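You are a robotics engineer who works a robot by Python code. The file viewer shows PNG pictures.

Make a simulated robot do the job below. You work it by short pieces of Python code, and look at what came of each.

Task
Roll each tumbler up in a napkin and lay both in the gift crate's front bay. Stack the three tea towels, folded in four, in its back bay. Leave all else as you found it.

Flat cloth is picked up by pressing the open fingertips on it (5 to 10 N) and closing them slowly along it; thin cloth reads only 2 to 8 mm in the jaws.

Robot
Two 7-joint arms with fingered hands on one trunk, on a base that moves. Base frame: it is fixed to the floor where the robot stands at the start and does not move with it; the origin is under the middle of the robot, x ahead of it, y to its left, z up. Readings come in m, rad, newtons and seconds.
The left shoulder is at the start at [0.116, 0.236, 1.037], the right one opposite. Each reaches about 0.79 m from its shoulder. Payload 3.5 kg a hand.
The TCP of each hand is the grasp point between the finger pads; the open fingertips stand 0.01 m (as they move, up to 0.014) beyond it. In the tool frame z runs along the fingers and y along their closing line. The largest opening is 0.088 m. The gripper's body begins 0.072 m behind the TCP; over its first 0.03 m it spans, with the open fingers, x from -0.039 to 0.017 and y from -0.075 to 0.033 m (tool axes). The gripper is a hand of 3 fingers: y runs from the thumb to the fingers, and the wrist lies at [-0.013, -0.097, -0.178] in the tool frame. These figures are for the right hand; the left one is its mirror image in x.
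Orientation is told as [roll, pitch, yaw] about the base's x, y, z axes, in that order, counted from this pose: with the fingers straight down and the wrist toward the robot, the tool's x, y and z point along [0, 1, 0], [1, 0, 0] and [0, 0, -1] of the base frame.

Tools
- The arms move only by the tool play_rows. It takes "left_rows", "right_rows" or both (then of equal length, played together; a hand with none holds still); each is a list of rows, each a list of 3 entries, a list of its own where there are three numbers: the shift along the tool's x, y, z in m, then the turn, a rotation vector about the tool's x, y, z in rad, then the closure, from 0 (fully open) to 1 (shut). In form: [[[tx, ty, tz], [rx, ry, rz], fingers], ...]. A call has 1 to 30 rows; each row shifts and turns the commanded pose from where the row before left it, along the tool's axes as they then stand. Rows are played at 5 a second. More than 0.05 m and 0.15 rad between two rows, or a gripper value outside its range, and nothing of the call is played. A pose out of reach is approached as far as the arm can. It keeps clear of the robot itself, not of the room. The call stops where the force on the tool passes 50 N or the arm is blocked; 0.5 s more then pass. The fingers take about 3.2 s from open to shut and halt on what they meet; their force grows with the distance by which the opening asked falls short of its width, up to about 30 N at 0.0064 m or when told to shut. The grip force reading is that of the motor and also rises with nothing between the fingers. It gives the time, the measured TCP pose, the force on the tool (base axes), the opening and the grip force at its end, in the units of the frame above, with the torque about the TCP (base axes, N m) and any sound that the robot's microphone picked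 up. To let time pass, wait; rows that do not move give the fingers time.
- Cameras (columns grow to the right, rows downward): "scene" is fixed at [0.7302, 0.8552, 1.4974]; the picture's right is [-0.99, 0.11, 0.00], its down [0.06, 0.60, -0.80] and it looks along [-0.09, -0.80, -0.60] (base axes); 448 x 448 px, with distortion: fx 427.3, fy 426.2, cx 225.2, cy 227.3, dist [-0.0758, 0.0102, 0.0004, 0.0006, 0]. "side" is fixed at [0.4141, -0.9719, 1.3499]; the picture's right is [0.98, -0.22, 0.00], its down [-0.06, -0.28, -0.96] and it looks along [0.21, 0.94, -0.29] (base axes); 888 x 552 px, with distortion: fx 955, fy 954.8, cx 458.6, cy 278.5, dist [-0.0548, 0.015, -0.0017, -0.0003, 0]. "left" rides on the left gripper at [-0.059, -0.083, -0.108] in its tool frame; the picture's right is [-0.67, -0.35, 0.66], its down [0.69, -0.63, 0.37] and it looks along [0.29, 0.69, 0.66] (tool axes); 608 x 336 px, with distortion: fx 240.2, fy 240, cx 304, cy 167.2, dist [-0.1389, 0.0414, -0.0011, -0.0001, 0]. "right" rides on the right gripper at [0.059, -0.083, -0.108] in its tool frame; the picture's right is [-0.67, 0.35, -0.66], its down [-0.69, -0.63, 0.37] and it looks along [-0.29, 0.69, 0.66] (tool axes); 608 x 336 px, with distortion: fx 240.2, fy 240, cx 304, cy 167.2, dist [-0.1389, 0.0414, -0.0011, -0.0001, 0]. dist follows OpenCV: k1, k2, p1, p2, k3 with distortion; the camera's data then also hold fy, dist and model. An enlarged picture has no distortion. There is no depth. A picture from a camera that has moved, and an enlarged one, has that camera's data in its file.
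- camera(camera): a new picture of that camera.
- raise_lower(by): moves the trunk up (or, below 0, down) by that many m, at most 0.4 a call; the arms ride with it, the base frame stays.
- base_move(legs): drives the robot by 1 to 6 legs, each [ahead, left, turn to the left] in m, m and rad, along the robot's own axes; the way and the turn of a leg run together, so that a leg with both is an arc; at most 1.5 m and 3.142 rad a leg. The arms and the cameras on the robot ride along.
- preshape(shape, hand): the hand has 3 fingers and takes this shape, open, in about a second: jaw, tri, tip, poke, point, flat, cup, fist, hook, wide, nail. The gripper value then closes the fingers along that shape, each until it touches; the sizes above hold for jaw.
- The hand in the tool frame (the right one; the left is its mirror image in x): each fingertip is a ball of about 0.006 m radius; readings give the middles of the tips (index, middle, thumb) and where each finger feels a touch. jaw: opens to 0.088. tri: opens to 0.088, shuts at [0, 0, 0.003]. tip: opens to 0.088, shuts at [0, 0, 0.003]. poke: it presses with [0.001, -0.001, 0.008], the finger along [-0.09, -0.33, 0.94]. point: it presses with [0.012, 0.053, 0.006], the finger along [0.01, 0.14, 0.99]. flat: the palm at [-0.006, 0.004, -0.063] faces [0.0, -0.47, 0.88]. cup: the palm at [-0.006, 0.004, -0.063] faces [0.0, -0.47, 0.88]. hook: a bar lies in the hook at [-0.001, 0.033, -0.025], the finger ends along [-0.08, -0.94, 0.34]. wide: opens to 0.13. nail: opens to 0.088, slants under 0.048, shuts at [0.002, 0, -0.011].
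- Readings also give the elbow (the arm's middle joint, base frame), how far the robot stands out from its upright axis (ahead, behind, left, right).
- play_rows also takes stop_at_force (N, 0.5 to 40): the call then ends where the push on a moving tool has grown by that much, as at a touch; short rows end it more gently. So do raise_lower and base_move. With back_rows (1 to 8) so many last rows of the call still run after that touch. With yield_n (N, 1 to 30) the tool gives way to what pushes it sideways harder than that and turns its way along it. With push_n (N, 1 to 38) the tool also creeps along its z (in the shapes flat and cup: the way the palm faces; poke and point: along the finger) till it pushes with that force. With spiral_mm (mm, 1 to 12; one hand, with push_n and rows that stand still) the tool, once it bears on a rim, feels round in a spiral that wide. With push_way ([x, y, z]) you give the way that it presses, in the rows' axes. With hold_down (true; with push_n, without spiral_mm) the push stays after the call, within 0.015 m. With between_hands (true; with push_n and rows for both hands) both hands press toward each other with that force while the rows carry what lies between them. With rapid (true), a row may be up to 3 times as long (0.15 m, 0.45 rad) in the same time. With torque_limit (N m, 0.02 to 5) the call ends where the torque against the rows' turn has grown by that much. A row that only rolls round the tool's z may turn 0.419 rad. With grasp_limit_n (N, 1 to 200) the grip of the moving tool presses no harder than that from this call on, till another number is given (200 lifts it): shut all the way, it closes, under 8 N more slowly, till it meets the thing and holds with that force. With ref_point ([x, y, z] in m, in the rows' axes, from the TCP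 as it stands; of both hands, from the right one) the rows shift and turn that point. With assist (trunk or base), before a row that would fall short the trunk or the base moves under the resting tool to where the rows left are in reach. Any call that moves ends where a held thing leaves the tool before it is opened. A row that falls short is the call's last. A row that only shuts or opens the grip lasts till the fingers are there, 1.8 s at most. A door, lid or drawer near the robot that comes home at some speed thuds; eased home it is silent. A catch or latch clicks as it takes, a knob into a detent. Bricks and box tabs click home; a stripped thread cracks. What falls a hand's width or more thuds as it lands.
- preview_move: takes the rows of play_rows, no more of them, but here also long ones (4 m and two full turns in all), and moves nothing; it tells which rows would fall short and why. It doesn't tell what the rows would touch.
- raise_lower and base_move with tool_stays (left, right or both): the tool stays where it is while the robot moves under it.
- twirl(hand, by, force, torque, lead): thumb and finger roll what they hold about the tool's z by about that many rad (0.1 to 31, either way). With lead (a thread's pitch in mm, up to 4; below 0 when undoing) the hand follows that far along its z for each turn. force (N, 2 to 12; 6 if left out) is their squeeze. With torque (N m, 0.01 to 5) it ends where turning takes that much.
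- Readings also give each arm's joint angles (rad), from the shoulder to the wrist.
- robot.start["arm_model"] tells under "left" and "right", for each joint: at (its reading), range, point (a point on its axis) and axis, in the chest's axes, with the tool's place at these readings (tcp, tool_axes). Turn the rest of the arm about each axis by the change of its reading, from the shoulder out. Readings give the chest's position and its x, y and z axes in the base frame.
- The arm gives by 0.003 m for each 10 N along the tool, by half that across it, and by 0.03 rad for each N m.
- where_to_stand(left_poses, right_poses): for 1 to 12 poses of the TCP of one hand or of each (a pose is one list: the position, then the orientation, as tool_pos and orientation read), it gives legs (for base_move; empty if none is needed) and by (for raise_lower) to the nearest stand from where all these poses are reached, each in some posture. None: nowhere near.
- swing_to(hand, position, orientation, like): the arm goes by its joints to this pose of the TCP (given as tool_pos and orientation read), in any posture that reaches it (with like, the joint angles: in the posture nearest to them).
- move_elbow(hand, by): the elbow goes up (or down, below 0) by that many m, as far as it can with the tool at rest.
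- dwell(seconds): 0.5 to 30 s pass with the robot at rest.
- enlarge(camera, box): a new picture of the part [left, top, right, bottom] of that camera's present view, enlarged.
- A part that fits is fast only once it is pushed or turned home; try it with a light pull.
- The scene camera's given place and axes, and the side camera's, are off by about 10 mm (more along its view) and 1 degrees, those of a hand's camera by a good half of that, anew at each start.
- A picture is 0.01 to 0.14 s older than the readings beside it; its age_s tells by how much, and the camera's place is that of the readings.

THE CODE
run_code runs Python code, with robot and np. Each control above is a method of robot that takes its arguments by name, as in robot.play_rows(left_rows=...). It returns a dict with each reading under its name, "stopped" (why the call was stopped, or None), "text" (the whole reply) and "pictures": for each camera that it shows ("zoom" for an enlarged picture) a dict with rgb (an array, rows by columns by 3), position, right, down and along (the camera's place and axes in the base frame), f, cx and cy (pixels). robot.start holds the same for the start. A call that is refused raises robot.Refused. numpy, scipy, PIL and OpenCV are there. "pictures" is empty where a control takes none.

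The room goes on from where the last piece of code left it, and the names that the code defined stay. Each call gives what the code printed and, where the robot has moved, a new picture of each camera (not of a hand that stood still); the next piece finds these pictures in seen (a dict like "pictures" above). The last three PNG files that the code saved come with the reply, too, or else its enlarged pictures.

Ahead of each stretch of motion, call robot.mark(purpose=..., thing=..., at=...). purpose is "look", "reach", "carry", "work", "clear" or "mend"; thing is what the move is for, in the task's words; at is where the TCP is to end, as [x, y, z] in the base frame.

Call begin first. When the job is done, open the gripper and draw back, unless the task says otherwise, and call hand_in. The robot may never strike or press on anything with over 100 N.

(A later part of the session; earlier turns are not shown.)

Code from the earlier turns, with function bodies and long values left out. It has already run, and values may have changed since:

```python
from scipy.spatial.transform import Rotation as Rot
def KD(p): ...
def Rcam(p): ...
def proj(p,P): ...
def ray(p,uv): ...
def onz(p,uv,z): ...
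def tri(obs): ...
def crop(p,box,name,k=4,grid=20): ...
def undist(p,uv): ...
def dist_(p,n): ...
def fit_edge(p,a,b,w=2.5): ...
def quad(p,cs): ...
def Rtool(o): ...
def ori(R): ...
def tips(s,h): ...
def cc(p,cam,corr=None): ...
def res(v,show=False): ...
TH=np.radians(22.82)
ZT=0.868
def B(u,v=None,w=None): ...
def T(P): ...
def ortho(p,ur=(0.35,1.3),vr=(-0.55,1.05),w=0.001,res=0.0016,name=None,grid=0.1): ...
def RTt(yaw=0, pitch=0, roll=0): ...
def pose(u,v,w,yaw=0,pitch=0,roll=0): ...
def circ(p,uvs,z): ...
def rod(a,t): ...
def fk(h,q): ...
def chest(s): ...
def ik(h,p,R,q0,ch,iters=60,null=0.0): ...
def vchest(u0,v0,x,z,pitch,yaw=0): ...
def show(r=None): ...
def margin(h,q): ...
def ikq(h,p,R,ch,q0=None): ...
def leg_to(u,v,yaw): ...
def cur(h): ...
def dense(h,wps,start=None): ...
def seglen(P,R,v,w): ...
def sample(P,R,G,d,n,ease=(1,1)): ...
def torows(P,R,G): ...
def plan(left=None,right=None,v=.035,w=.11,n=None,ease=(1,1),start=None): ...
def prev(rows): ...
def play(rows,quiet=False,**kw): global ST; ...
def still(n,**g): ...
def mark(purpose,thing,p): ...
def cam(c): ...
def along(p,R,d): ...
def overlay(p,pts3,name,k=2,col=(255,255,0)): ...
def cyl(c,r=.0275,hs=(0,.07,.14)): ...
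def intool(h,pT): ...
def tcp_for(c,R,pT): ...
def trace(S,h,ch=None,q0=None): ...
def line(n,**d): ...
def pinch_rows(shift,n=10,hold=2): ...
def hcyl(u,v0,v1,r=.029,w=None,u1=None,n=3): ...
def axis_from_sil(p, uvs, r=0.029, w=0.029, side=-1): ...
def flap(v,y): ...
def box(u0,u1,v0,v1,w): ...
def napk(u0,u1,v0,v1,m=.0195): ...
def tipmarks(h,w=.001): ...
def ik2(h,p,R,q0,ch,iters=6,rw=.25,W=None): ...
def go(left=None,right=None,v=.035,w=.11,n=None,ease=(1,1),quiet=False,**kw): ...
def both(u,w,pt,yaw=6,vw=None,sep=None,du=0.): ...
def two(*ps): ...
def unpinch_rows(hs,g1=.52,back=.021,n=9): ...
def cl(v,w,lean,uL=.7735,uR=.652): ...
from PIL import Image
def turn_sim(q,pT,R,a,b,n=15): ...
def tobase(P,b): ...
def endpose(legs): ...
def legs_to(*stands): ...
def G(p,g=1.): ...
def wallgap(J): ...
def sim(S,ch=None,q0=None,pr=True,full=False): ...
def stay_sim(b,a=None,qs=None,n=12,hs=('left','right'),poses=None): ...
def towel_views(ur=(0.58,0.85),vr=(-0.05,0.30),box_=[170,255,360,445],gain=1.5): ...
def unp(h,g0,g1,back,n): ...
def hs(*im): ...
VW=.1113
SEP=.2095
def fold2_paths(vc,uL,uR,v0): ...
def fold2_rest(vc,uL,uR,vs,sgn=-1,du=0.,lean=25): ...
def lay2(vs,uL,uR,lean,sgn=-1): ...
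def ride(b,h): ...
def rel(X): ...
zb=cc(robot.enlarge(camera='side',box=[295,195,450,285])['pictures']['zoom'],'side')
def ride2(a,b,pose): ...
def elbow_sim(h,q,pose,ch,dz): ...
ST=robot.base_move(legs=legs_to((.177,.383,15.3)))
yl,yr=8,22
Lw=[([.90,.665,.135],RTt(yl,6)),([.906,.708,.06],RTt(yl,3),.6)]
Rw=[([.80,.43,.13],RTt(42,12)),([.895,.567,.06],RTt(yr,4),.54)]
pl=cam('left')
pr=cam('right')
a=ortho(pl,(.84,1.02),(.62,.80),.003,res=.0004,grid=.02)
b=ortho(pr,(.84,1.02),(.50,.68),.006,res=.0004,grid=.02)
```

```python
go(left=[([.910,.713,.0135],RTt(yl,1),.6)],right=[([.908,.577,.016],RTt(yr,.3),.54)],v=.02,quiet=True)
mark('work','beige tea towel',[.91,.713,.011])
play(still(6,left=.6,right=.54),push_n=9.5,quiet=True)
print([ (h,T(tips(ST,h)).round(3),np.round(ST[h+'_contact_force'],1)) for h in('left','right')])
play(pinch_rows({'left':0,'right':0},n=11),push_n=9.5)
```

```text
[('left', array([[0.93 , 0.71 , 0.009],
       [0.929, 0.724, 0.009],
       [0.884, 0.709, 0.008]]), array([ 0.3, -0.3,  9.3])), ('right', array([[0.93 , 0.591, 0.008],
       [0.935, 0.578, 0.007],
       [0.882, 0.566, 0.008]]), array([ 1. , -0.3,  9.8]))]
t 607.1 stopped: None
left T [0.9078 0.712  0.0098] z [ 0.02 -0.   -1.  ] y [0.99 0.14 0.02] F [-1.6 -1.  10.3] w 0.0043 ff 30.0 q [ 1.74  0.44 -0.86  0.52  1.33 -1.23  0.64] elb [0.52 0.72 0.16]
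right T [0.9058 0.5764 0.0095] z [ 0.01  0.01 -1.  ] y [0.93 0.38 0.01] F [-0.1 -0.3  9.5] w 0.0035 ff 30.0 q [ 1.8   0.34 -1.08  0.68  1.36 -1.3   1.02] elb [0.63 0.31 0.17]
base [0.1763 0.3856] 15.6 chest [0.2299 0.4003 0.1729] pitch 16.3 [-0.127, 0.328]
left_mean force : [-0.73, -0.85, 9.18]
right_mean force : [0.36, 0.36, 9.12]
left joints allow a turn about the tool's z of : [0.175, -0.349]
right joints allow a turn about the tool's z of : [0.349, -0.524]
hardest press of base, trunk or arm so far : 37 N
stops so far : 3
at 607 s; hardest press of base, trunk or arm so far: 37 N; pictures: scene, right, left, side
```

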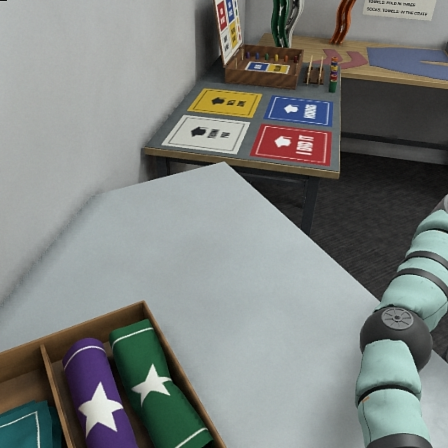

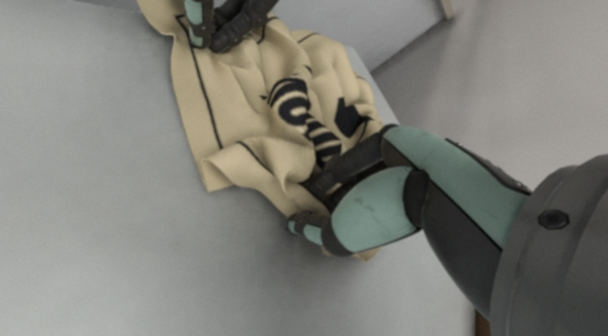

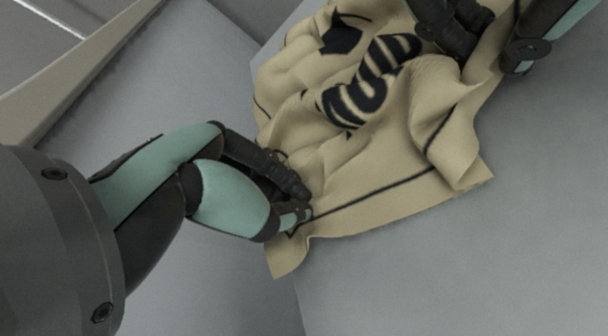

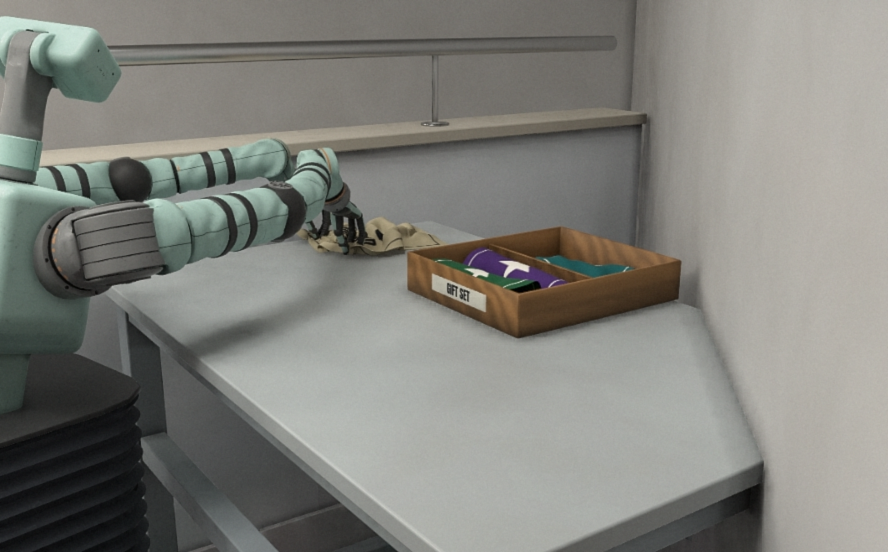

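```python
Lw=[([.903,.70,.05],RTt(8,2)),([.885,.655,.135],RTt(5,4))]
Rw=[([.903,.555,.05],RTt(20,1)),([.895,.47,.135],RTt(17,4))]
rows,S=plan(left=Lw,right=Rw,v=.03); q=sim(S)
x,y,hd=ST['robot x, y, heading']; a=(*T(np.array([x,y,0]))[:2],np.degrees(hd-TH))
for b in [(.05,.30,7),(.05,.27,8),(.03,.27,8)]:
    ch=vchest(b[0],b[1],.058,1.04,16.4,b[2])
    stt={'left':ride2(a,b,(B(Lw[-1][0]),Lw[-1][1])),'right':ride2(a,b,(B(Rw[-1][0]),Rw[-1][1]))}
    print(b,T(stt['left'][0]).round(3),T(stt['right'][0]).round(3))
    def loc(du,dv,w,yaw,pt,b=b):
        Rz=Rot.from_euler('z',b[2],degrees=True).as_matrix()
        return (Rz@[du,dv,w]+[b[0],b[1],0]).tolist(),RTt(yaw+b[2],pt)
    L2=[loc(.64,.08,.27,-8,10),loc(.45,.095,.385,-6,12)]; R2=[loc(.64,-.11,.27,6,10),loc(.45,-.095,.385,6,12)]
    rows,S=plan(left=L2,right=R2,start=stt); sim(S,ch,q)
print(VW,SEP)
```

```text
left ok n 8 err 0.000 margin 0.50 min|j6| 1.24 low elbow [0.52 0.72 0.16] wall 0.039 q [ 1.86  0.52 -0.83  0.83  1.43 -1.55  0.91]
right ok n 8 err 0.000 margin 0.65 min|j6| 1.31 low elbow [0.63 0.31 0.17] wall 0.264 q [ 1.83  0.76 -1.    1.22  1.55 -1.66  1.3 ]
(0.05, 0.3, 7) [0.791 0.461 0.135] [0.773 0.276 0.135]
left ok n 14 err 0.000 margin 0.42 min|j6| 1.56 low elbow [0.44 0.6  0.21] wall 0.128 q [ 2.46  1.08 -0.95  1.76  2.44 -2.35  2.02]
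right ok n 14 err 0.000 margin 0.45 min|j6| 1.67 low elbow [0.49 0.03 0.22] wall 0.554 q [ 2.52  1.12 -1.05  1.76  2.41 -2.24  1.94]
(0.05, 0.27, 8) [0.788 0.444 0.135] [0.774 0.259 0.135]
left ok n 14 err 0.000 margin 0.42 min|j6| 1.56 low elbow [0.43 0.57 0.21] wall 0.150 q [ 2.46  1.08 -0.95  1.76  2.44 -2.35  2.02]
right ok n 14 err 0.000 margin 0.45 min|j6| 1.67 low elbow [0.5  0.01 0.22] wall 0.573 q [ 2.52  1.12 -1.05  1.76  2.41 -2.24  1.94]
(0.03, 0.27, 8) [0.768 0.444 0.135] [0.754 0.259 0.135]
left ok n 14 err 0.000 margin 0.42 min|j6| 1.56 low elbow [0.41 0.57 0.21] wall 0.150 q [ 2.46  1.08 -0.95  1.76  2.44 -2.35  2.02]
right ok n 14 err 0.000 margin 0.45 min|j6| 1.67 low elbow [0.48 0.01 0.22] wall 0.573 q [ 2.52  1.12 -1.05  1.76  2.41 -2.24  1.94]
0.1113 0.2095
at 607 s; hardest press of base, trunk or arm so far: 37 N; pictures: none, as the robot has not moved
```

```python
mark('carry','beige tea towel',[.885,.655,.135])
go(left=Lw,right=Rw,v=.03)
```

```text
left ok n 8 err 0.000 margin 0.50 min|j6| 1.24 low elbow [0.52 0.72 0.16] wall 0.039 q [ 1.86  0.52 -0.83  0.83  1.43 -1.55  0.91]
right ok n 8 err 0.000 margin 0.65 min|j6| 1.31 low elbow [0.63 0.31 0.17] wall 0.264 q [ 1.83  0.76 -1.    1.22  1.55 -1.66  1.3 ]
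t 610.0 stopped: None
left T [0.8879 0.6551 0.1299] z [ 0.06  0.01 -1.  ] y [0.99 0.09 0.06] F [-1.9 -1.2  0.2] w 0.0032 ff 30.1 q [ 1.85  0.51 -0.8   0.82  1.4  -1.57  0.91] elb [0.51 0.73 0.21]
right T [0.8974 0.4713 0.1291] z [ 0.06  0.01 -1.  ] y [0.95 0.29 0.06] F [ 0.2 -0.5  0.9] w 0.0009 ff 30.4 q [ 1.84  0.76 -1.01  1.22  1.55 -1.66  1.31] elb [0.65 0.19 0.22]
base [0.1763 0.3856] 15.6 chest [0.2336 0.401  0.1724] pitch 16.5 [-0.127, 0.328]
left joints allow a turn about the tool's z of : [0.524, -0.698]
right joints allow a turn about the tool's z of : [1.047, -1.222]
hardest press of base, trunk or arm so far : 37 N
stops so far : 3
at 610 s; hardest press of base, trunk or arm so far: 37 N; pictures: scene, right, left, side
```

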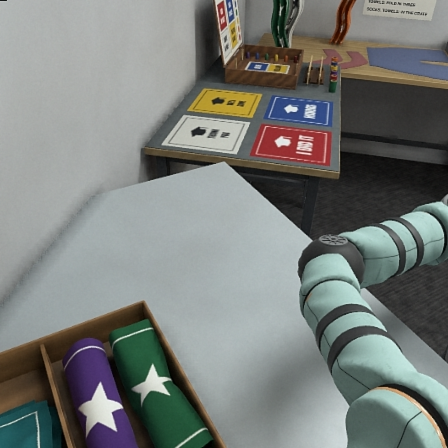

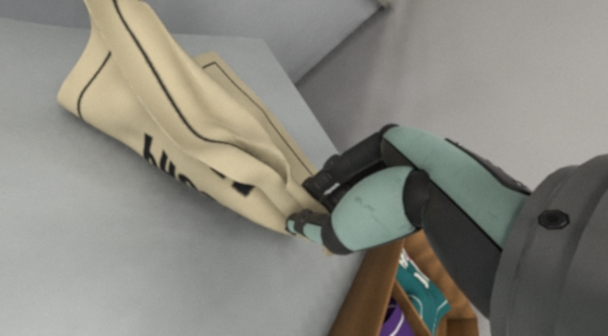

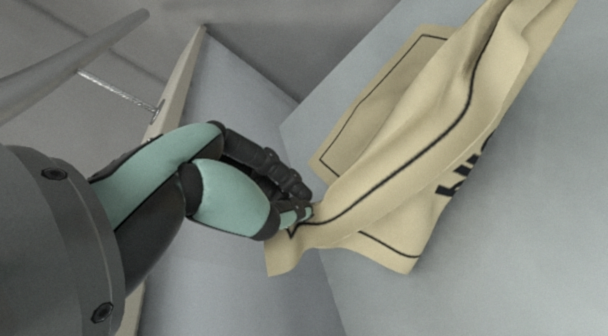

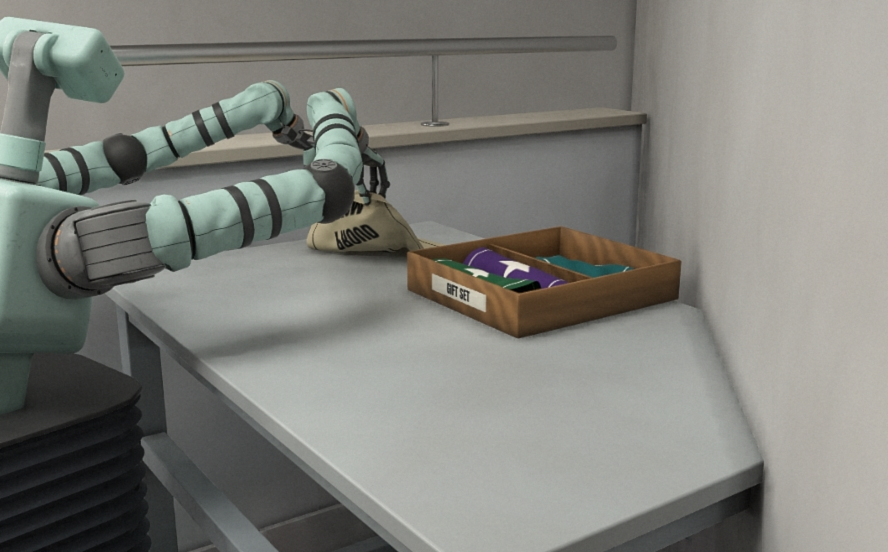

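```python
b=(.04,.28,7)
mark('carry','beige tea towel',[.48,.43,.385])
ST=robot.base_move(legs=legs_to(b)); print(ST['stopped'],ST['left_gripper_width'],ST['right_gripper_width'])
def loc(du,dv,w,yaw,pt):
    x,y,hd=ST['robot x, y, heading']; b=(*T(np.array([x,y,0]))[:2],np.degrees(hd-TH))
    Rz=Rot.from_euler('z',b[2],degrees=True).as_matrix()
    return (Rz@[du,dv,w]+[b[0],b[1],0]).tolist(),RTt(yaw+b[2],pt)
if not ST['stopped']:
    go(left=[loc(.64,.085,.27,-8,10),loc(.46,.093,.385,-6,12)],right=[loc(.64,-.10,.27,4,10),loc(.46,-.093,.385,6,12)],v=.035)
```

```text
None 0.0032 0.0009
left ok n 14 err 0.000 margin 0.45 min|j6| 1.57 low elbow [0.43 0.57 0.21] wall 0.144 q [ 2.43  1.05 -0.93  1.74  2.42 -2.37  2.01]
right ok n 14 err 0.000 margin 0.47 min|j6| 1.66 low elbow [0.49 0.02 0.22] wall 0.570 q [ 2.5   1.11 -1.04  1.74  2.39 -2.24  1.92]
t 616.4 stopped: None
left T [0.487  0.4261 0.3857] z [ 0.21  0.   -0.98] y [0.98 0.02 0.21] F [-0.9 -0.5 -0.6] w 0.0029 ff 29.5 q [ 2.44  1.06 -0.94  1.74  2.4  -2.34  2.  ] elb [0.31 0.67 0.38]
right T [0.5094 0.2404 0.3857] z [ 0.2   0.04 -0.98] y [0.95 0.22 0.21] F [0.3 0.6 0.1] w 0.0 ff 29.9 q [ 2.52  1.11 -1.06  1.74  2.38 -2.22  1.91] elb [ 0.38 -0.05  0.39]
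base [0.0431 0.2769] 7.1 chest [0.0986 0.2869 0.173 ] pitch 16.4 [-0.127, 0.328]
left joints allow a turn about the tool's z of : [1.396, -0.873]
right joints allow a turn about the tool's z of : [0.873, -1.396]
hardest press of base, trunk or arm so far : 37 N
stops so far : 3
at 616 s; hardest press of base, trunk or arm so far: 37 N; pictures: scene, right, left, side
```

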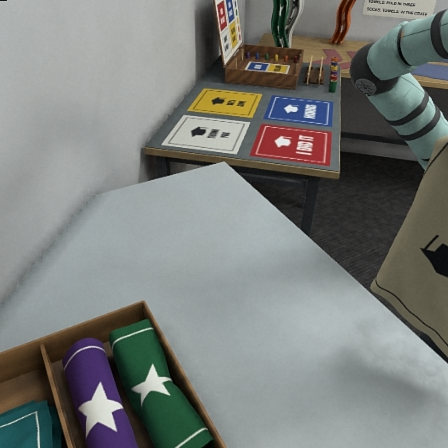

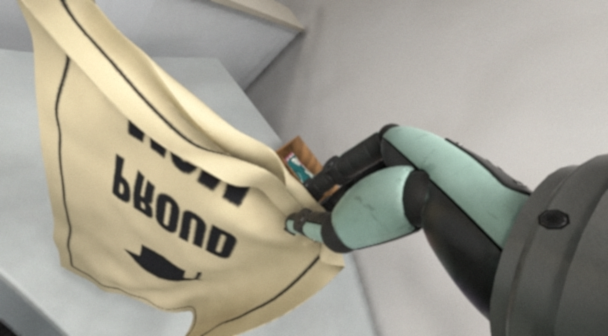

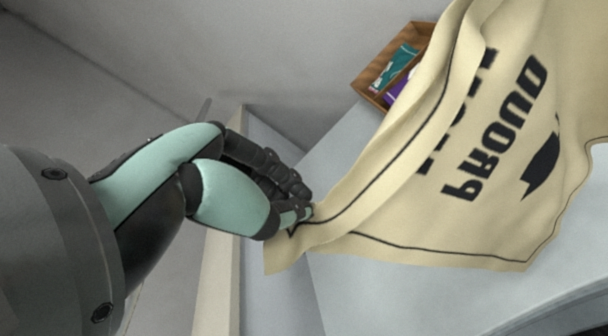

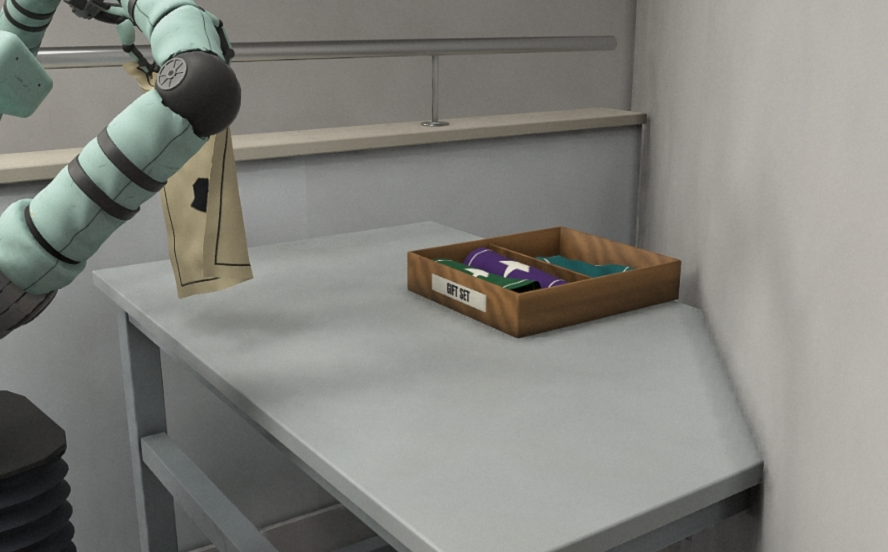

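```python
mark('carry','beige tea towel',[.51,.19,.385])
ST=robot.base_move(legs=legs_to((.05,.095,0))); show()
z1=cc(robot.enlarge(camera='scene',box=[250,20,448,330])['pictures']['zoom'],'scene')
z2=cc(robot.enlarge(camera='side',box=[100,20,400,360])['pictures']['zoom'],'side')
Image.fromarray(np.clip(z1['rgb']*1.4,0,255).astype('u1')).save('a.png');Image.fromarray(z2['rgb']).save('b.png')
PL1=cam('left');PR1=cam('right')
```

```text
t 618.6 stopped: None
left T [0.5084 0.1843 0.386 ] z [ 0.21 -0.02 -0.98] y [ 0.97 -0.1   0.21] F [-0.8  2.3  1.8] w 0.0029 ff 30.5 q [ 2.44  1.05 -0.94  1.74  2.4  -2.34  2.  ] elb [0.36 0.45 0.38]
right T [ 0.5072 -0.0016  0.3851] z [ 0.21  0.02 -0.98] y [0.97 0.1  0.21] F [ 0.  -0.4  0.8] w 0.0 ff 30.5 q [ 2.52  1.11 -1.06  1.75  2.38 -2.22  1.91] elb [ 0.34 -0.27  0.39]
base [0.0493 0.0964] -0.0 chest [0.1057 0.0958 0.173 ] pitch 16.3 [-0.127, 0.327]
hardest press of base, trunk or arm so far : 37 N
stops so far : 3
at 620 s; hardest press of base, trunk or arm so far: 37 N; pictures: scene, right, left, side, a.png, b.png
```

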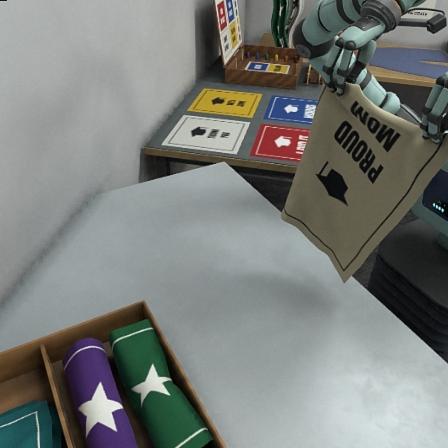

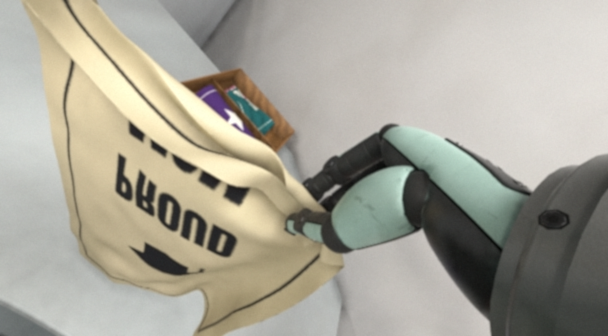

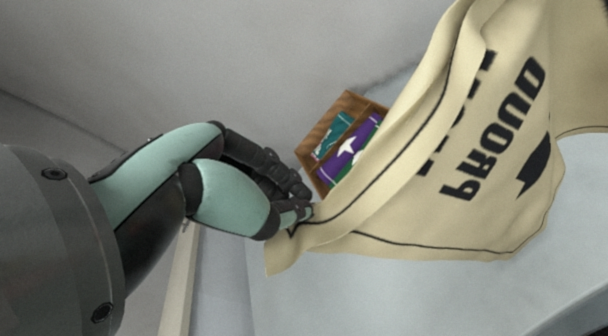

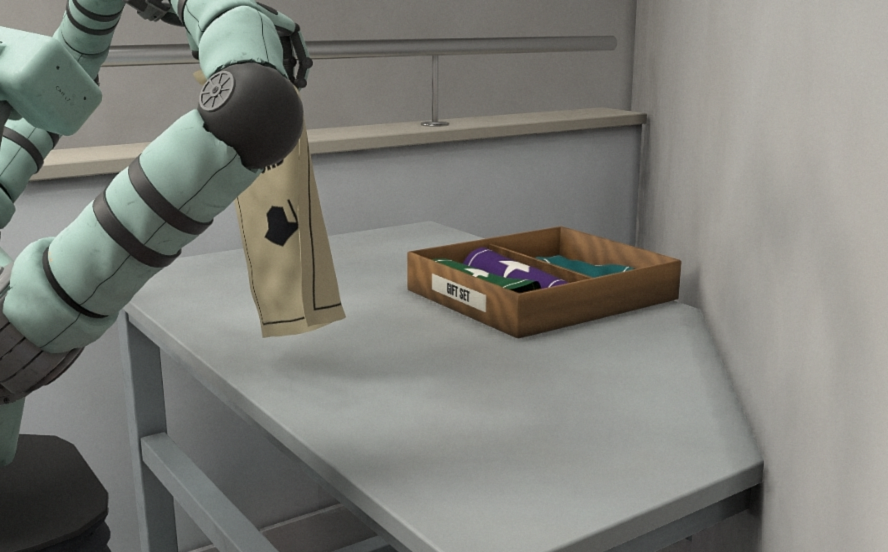

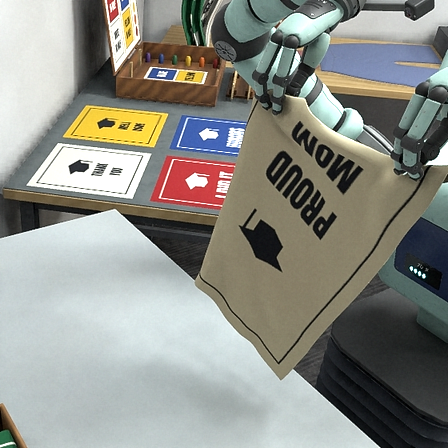

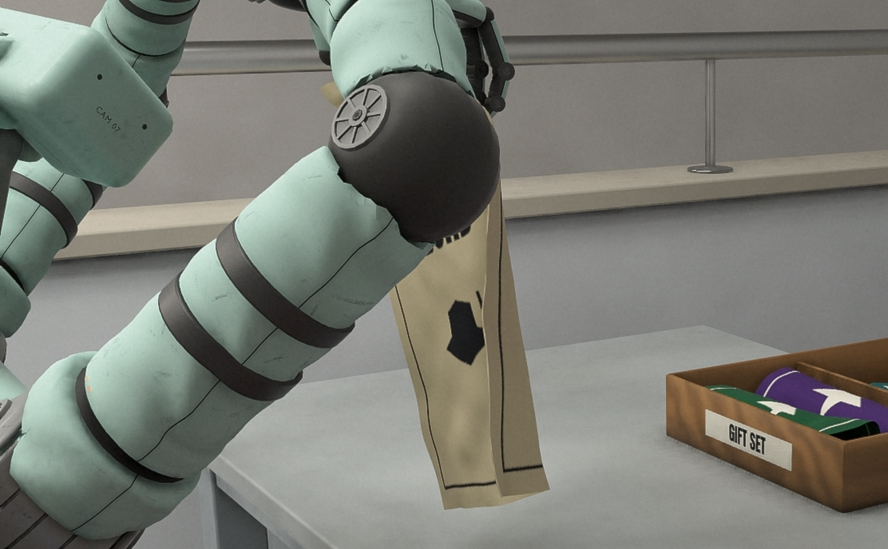

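```python
for nm,obs in [('LL',[(z1,(281,380)),(z2,(444,509))]),('foldR',[(z1,(195,282)),(z2,(549,489))]),('LR',[(PR1,(195,335)),(z2,(497,497))]),('cap',[(z1,(262,245)),(z2,(465,333))])]:
    X,e=tri([(a,np.array(b,float)) for a,b in obs]); print(nm,T(X).round(3),np.round(e,1))
z3=cc(robot.enlarge(camera='scene',box=[310,60,448,170])['pictures']['zoom'],'scene');Image.fromarray(np.clip(z3['rgb']*1.4,0,255).astype('u1')).save('a.png')
z4=cc(robot.enlarge(camera='right',box=[160,120,400,336])['pictures']['zoom'],'right');Image.fromarray(z4['rgb']).save('b.png')
```

```text
LL [0.519 0.107 0.043] [2.1 3.2]
foldR [ 0.538 -0.065  0.105] [3.2 6.2]
LR [ 0.492 -0.076  0.115] [ 7.8 12.1]
cap [0.513 0.025 0.213] [2.1 3.3]
at 621 s; hardest press of base, trunk or arm so far: 37 N; pictures: a.png, b.png
```

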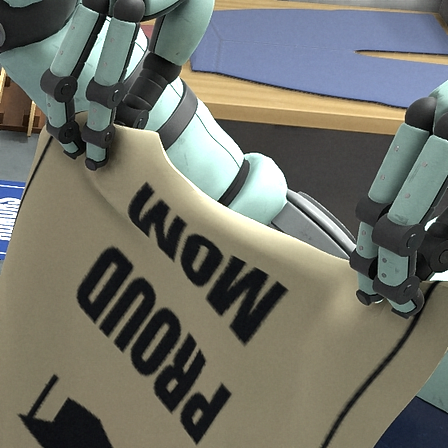

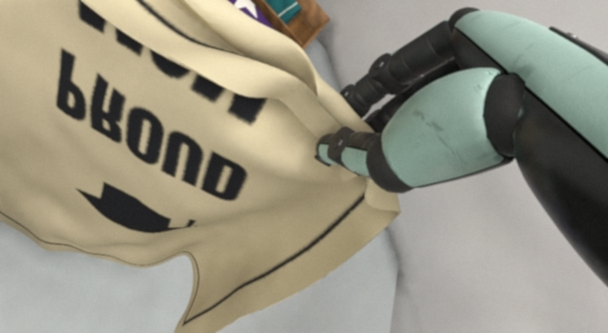

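```python
mark('work','beige tea towel',[.79,.194,.022])
go(left=[([.462,.194,.37],RTt(-6,12))],right=[([.462,.004,.302],RTt(6,12))],v=.025)
z1=cc(robot.enlarge(camera='scene',box=[250,60,448,330])['pictures']['zoom'],'scene')
z2=cc(robot.enlarge(camera='side',box=[100,60,400,400])['pictures']['zoom'],'side')
Image.fromarray(np.clip(z1['rgb']*1.4,0,255).astype('u1')).save('a.png');Image.fromarray(z2['rgb']).save('b.png')
```

```text
left ok n 6 err 0.000 margin 0.34 min|j6| 2.33 low elbow [0.36 0.45 0.38] wall 0.352 q [ 2.5   1.16 -0.97  1.91  2.52 -2.33  2.11]
right ok n 6 err 0.000 margin 0.38 min|j6| 2.10 low elbow [ 0.34 -0.3   0.38] wall 0.854 q [ 2.46  1.21 -1.08  2.14  2.36 -2.1   2.12]
t 622.3 stopped: None
left T [0.4626 0.1958 0.3694] z [ 0.21 -0.03 -0.98] y [ 0.97 -0.1   0.21] F [ 1.2 -1.8  1.1] w 0.0029 ff 30.3 q [ 2.51  1.16 -0.98  1.92  2.51 -2.31  2.1 ] elb [0.34 0.48 0.39]
right T [0.4622 0.0061 0.3017] z [ 0.21  0.02 -0.98] y [0.97 0.1  0.21] F [ 0.3 -0.   1.2] w 0.0 ff 29.8 q [ 2.48  1.22 -1.1   2.14  2.35 -2.09  2.12] elb [ 0.33 -0.3   0.38]
base [0.0493 0.0968] 0.1 chest [0.1057 0.0976 0.173 ] pitch 16.3 [-0.127, 0.327]
left joints allow a turn about the tool's z of : [1.396, -0.698]
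right joints allow a turn about the tool's z of : [0.873, -1.745]
hardest press of base, trunk or arm so far : 37 N
stops so far : 3
at 623 s; hardest press of base, trunk or arm so far: 37 N; pictures: scene, right, left, side, a.png, b.png
```

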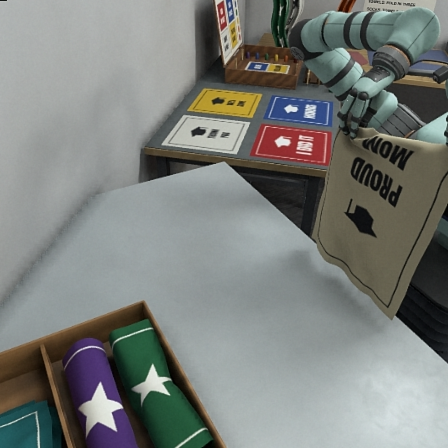

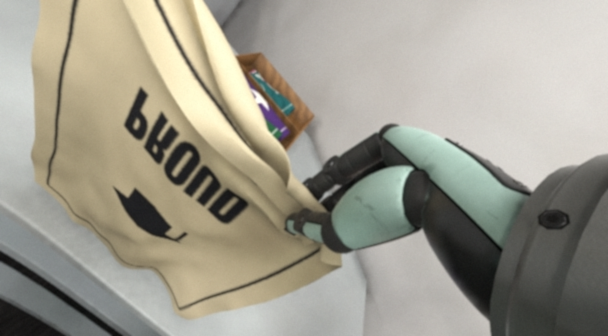

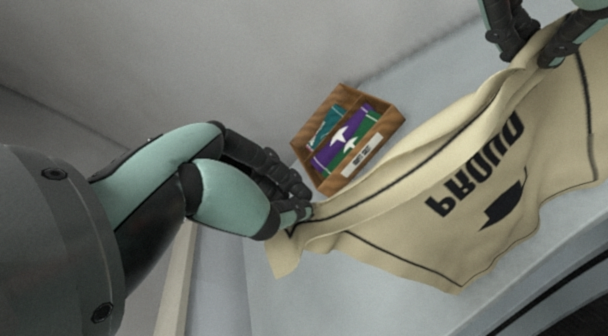

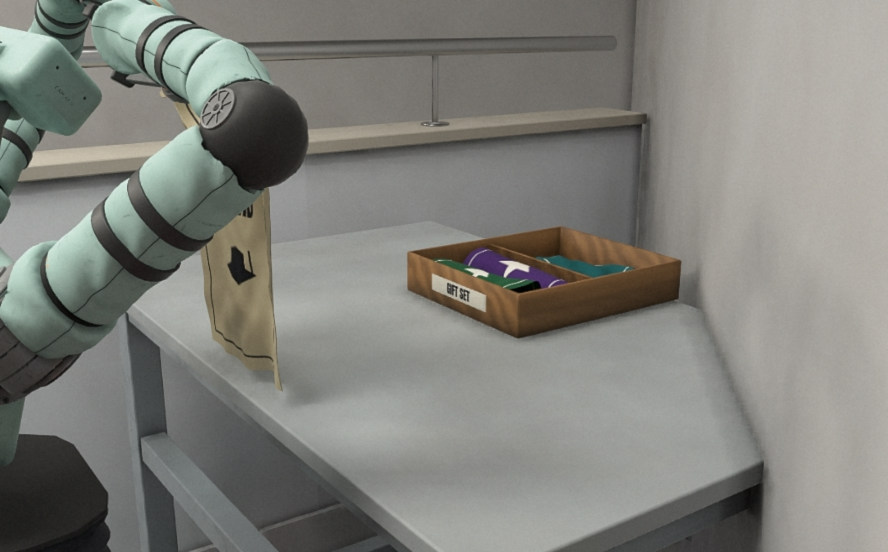

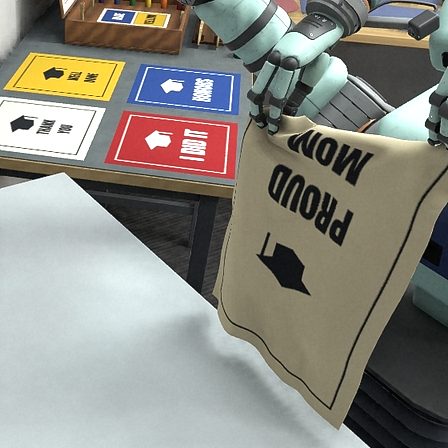

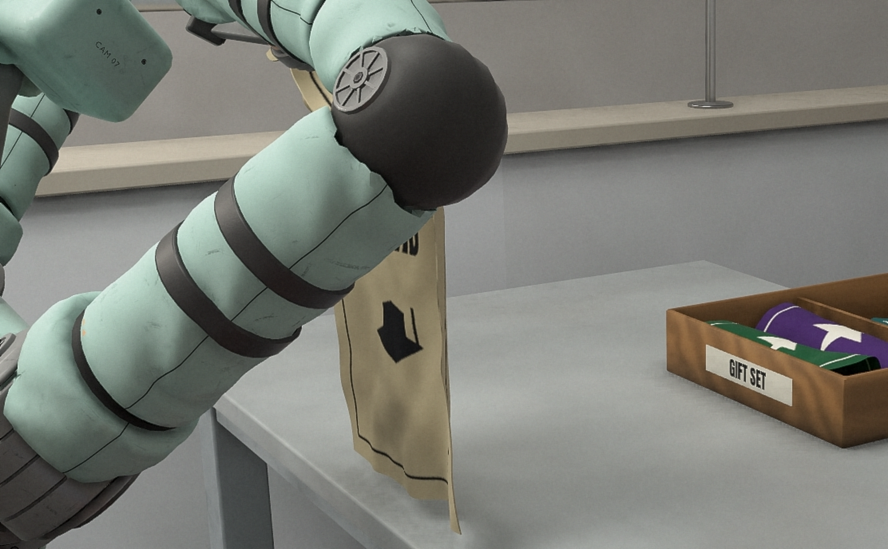

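```python
PL1=cam('left');PR1=cam('right')
for nm,obs in [('LL',[(z1,(338,430)),(z2,(355,450))]),('LL2',[(z1,(338,430)),(PL1,(458,293))]),('LR',[(PR1,(188,318)),(z2,(461,534))])]:
    X,e=tri([(a,np.array(b,float)) for a,b in obs]); print(nm,T(X).round(3),np.round(e,1))
Lw=[([.505,.194,.333],RTt(-6,10)),([.572,.194,.268],RTt(-6,7)),([.685,.194,.15],RTt(-6,2)),([.765,.194,.062],RTt(-6,-3)),([.797,.194,.022],RTt(-6,-5))]
Rw=[([.503,.004,.263],RTt(6,10)),([.566,.004,.20],RTt(6,7)),([.655,.004,.108],RTt(6,2)),([.708,.004,.048],RTt(6,-3)),([.727,.004,.024],RTt(6,-5))]
rows,S=plan(left=Lw,right=Rw,v=.03); q=sim(S)
```

```text
LL [0.477 0.207 0.017] [1.7 2.1]
LL2 [0.475 0.205 0.016] [2.4 1.6]
LR [ 0.464 -0.052  0.029] [2.7 4.4]
left ok n 18 err 0.000 margin 0.35 min|j6| 1.54 low elbow [0.47 0.35 0.16] wall 0.317 q [ 1.7   0.51 -0.86  0.82  1.41 -1.54  0.96]
right ok n 18 err 0.000 margin 0.37 min|j6| 1.57 low elbow [ 0.45 -0.23  0.18] wall 0.807 q [ 1.71  0.77 -1.12  1.35  1.58 -1.57  1.32]
at 624 s; hardest press of base, trunk or arm so far: 37 N; pictures: none, as the robot has not moved
```

```python
Lw=[([.503,.198,.333],RTt(-6,10)),([.570,.196,.268],RTt(-6,7)),([.685,.191,.15],RTt(-6,2)),([.768,.188,.062],RTt(-6,-2)),([.802,.187,.022],RTt(-6,-3))]
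Rw=[([.503,.008,.254],RTt(6,10)),([.566,.006,.192],RTt(6,7)),([.655,.001,.100],RTt(6,2)),([.706,-.002,.046],RTt(6,-2)),([.727,-.003,.023],RTt(6,-3))]
go(left=Lw,right=Rw,v=.028)
zc=cc(robot.enlarge(camera='scene',box=[150,200,440,448])['pictures']['zoom'],'scene')
a=ortho(zc,(.42,.90),(-.12,.30),0.002,res=.0007,grid=.05); Image.fromarray(np.clip(a*1.4,0,255).astype('u1')).save('a.png')
```

```text
left ok n 20 err 0.000 margin 0.35 min|j6| 1.49 low elbow [0.47 0.35 0.16] wall 0.316 q [ 1.7   0.5  -0.87  0.82  1.37 -1.49  0.96]
right ok n 20 err 0.000 margin 0.36 min|j6| 1.54 low elbow [ 0.45 -0.24  0.18] wall 0.815 q [ 1.69  0.8  -1.12  1.4   1.54 -1.54  1.33]
t 627.9 stopped: None
left T [0.801  0.1879 0.0202] z [-0.06  0.   -1.  ] y [ 0.99 -0.1  -0.06] F [-4.3 -2.4  2.2] w 0.0026 ff 29.6 q [ 1.69  0.5  -0.87  0.84  1.37 -1.5   0.97] elb [0.47 0.35 0.16]
right T [ 0.7278 -0.0012  0.0221] z [-0.05 -0.   -1.  ] y [ 0.99  0.11 -0.05] F [1.6 3.6 1. ] w 0.0 ff 29.6 q [ 1.67  0.79 -1.09  1.4   1.53 -1.55  1.33] elb [ 0.45 -0.24  0.17]
base [0.0493 0.0968] 0.1 chest [0.1075 0.0973 0.1741] pitch 16.4 [-0.127, 0.327]
left joints allow a turn about the tool's z of : [0.698, -0.698]
right joints allow a turn about the tool's z of : [1.396, -1.396]
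hardest press of base, trunk or arm so far : 37 N
stops so far : 3
at 628 s; hardest press of base, trunk or arm so far: 37 N; pictures: scene, right, left, side, a.png
```

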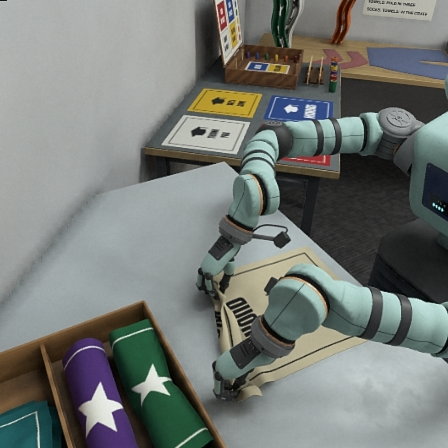

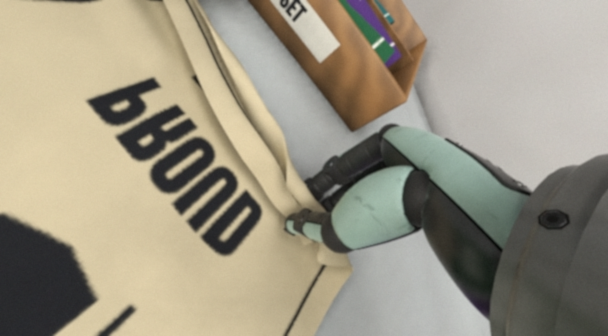

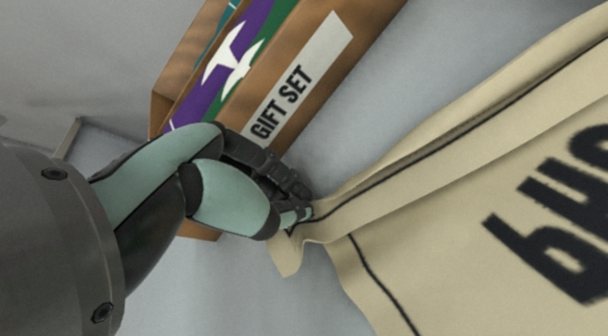

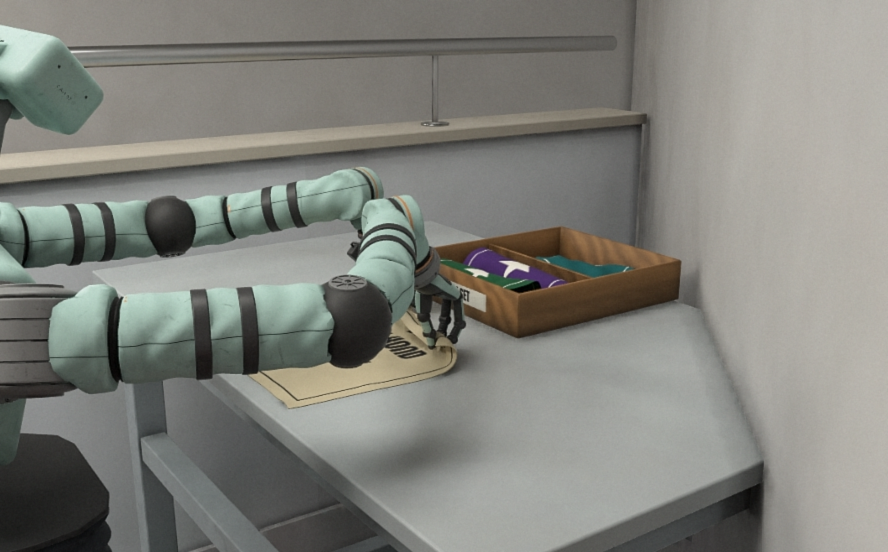

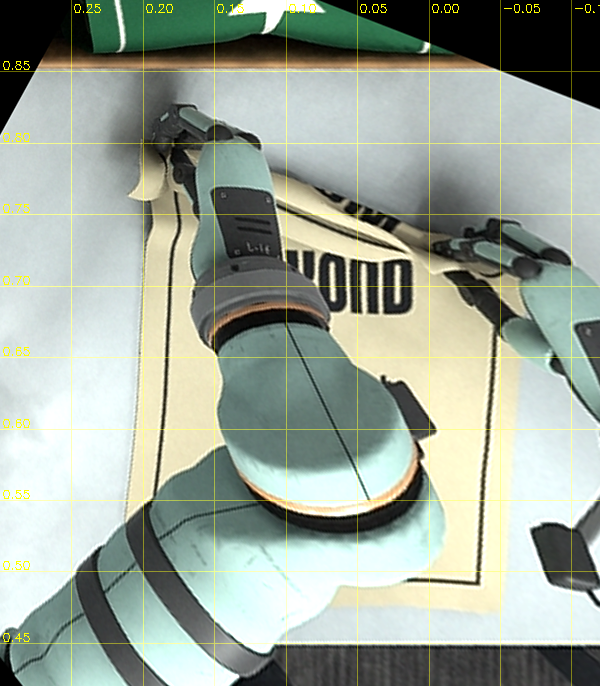

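```python
r=line(6,left=[.008,0,.002],right=[.016,0,0])
for h in r:
    for i,g in enumerate(np.linspace(1,.58,7)[1:]): r[h][i][2]=float(g)
    r[h]+=[[[0,0,0],[0,0,0],.58]]*2
play(r)
z2=cc(robot.enlarge(camera='side',box=[360,270,510,400])['pictures']['zoom'],'side');Image.fromarray(z2['rgb']).save('b.png')
```

```text
t 630.3 stopped: None
left T [0.8093 0.1881 0.0222] z [-0.06  0.01 -1.  ] y [ 0.99 -0.1  -0.06] F [-2.3  0.1  0.4] w 0.0351 ff 0.1 q [ 1.72  0.48 -0.87  0.76  1.36 -1.47  0.92] elb [0.47 0.34 0.16]
right T [ 0.7433 -0.0019  0.0219] z [-0.05 -0.   -1.  ] y [ 0.99  0.11 -0.05] F [0.2 0.6 0.5] w 0.0368 ff 0.2 q [ 1.68  0.76 -1.09  1.31  1.52 -1.52  1.27] elb [ 0.45 -0.23  0.17]
base [0.0493 0.0968] 0.1 chest [0.1074 0.0975 0.1741] pitch 16.3 [-0.127, 0.327]
left_mean force : [-2.53, -0.96, -0.02]
right_mean force : [0.04, 0.43, 0.41]
left joints allow a turn about the tool's z of : [0.524, -0.524]
right joints allow a turn about the tool's z of : [1.222, -1.222]
hardest press of base, trunk or arm so far : 37 N
stops so far : 3
at 630 s; hardest press of base, trunk or arm so far: 37 N; pictures: scene, right, left, side, b.png
```

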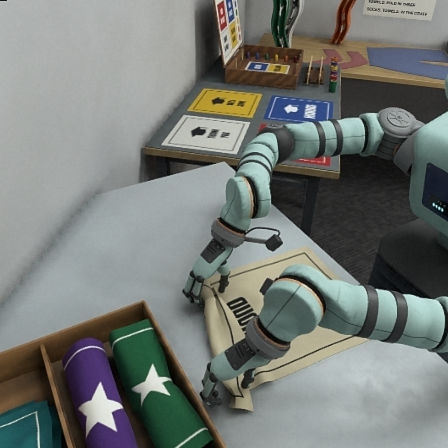

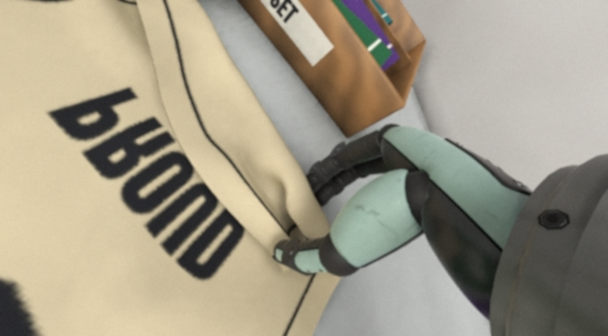

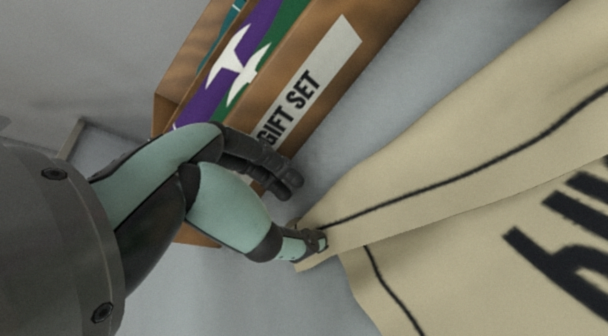

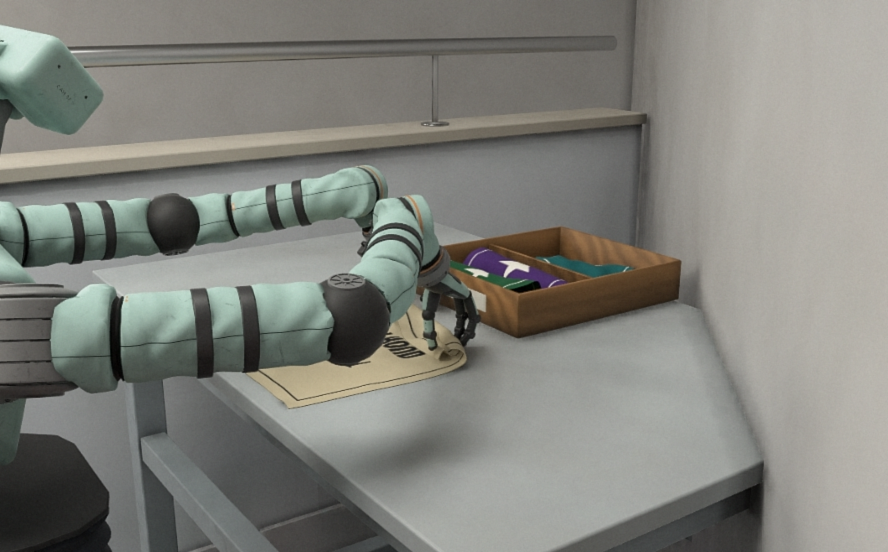

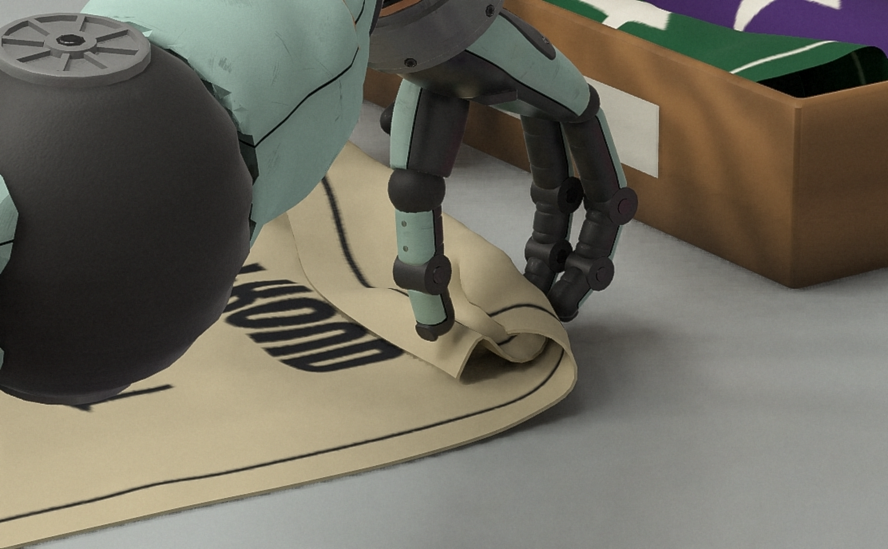

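```python
mark('reach','beige tea towel',[.683,.1745,.0135])
go(left=[([.80,.187,.055],RTt(-6,-2)),([.74,.18,.07],RTt(-5,0)),([.686,.175,.05],RTt(-5,1))],
   right=[([.738,-.004,.055],RTt(5,-2)),([.705,-.022,.068],RTt(1,0)),([.671,-.035,.05],RTt(-2,.3))],v=.03)
zc=cc(robot.enlarge(camera='scene',box=[150,200,440,448])['pictures']['zoom'],'scene')
a=ortho(zc,(.42,.90),(-.12,.30),0.002,res=.0007,grid=.05); Image.fromarray(np.clip(a*1.4,0,255).astype('u1')).save('a.png')
pl=cam('left');pr=cam('right')
a=ortho(pl,(.58,.84),(.07,.27),0.002,res=.0004,grid=.025); b=ortho(pr,(.58,.84),(-.13,.07),0.002,res=.0004,grid=.025)
Image.fromarray(np.hstack([a,b])).save('b.png')
```

```text
left ok n 7 err 0.000 margin 0.72 min|j6| 1.47 low elbow [0.45 0.44 0.15] wall 0.336 q [ 1.57  0.77 -0.89  1.65  1.48 -1.84  1.59]
right ok n 7 err 0.000 margin 0.74 min|j6| 1.52 low elbow [ 0.45 -0.23  0.17] wall 0.815 q [ 1.69  1.   -1.12  1.77  1.57 -1.71  1.72]
t 632.9 stopped: None
left T [0.6867 0.1753 0.0506] z [ 0.01  0.   -1.  ] y [ 1.   -0.09  0.01] F [-2.2 -0.1  0.6] w 0.0351 ff 0.0 q [ 1.57  0.76 -0.88  1.64  1.47 -1.85  1.58] elb [0.45 0.44 0.15]
right T [ 0.6713 -0.0354  0.0504] z [ 0.01 -0.01 -1.  ] y [ 1.   -0.03  0.01] F [-0.1  0.3  0.4] w 0.0368 ff 0.1 q [ 1.68  1.   -1.12  1.77  1.56 -1.72  1.71] elb [ 0.42 -0.29  0.2 ]
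base [0.0493 0.0968] 0.1 chest [0.1069 0.0975 0.1741] pitch 16.3 [-0.127, 0.327]
left joints allow a turn about the tool's z of : [2.094, -1.571]
right joints allow a turn about the tool's z of : [1.571, -2.269]
hardest press of base, trunk or arm so far : 37 N
stops so far : 3
at 633 s; hardest press of base, trunk or arm so far: 37 N; pictures: scene, right, left, side, a.png, b.png
```

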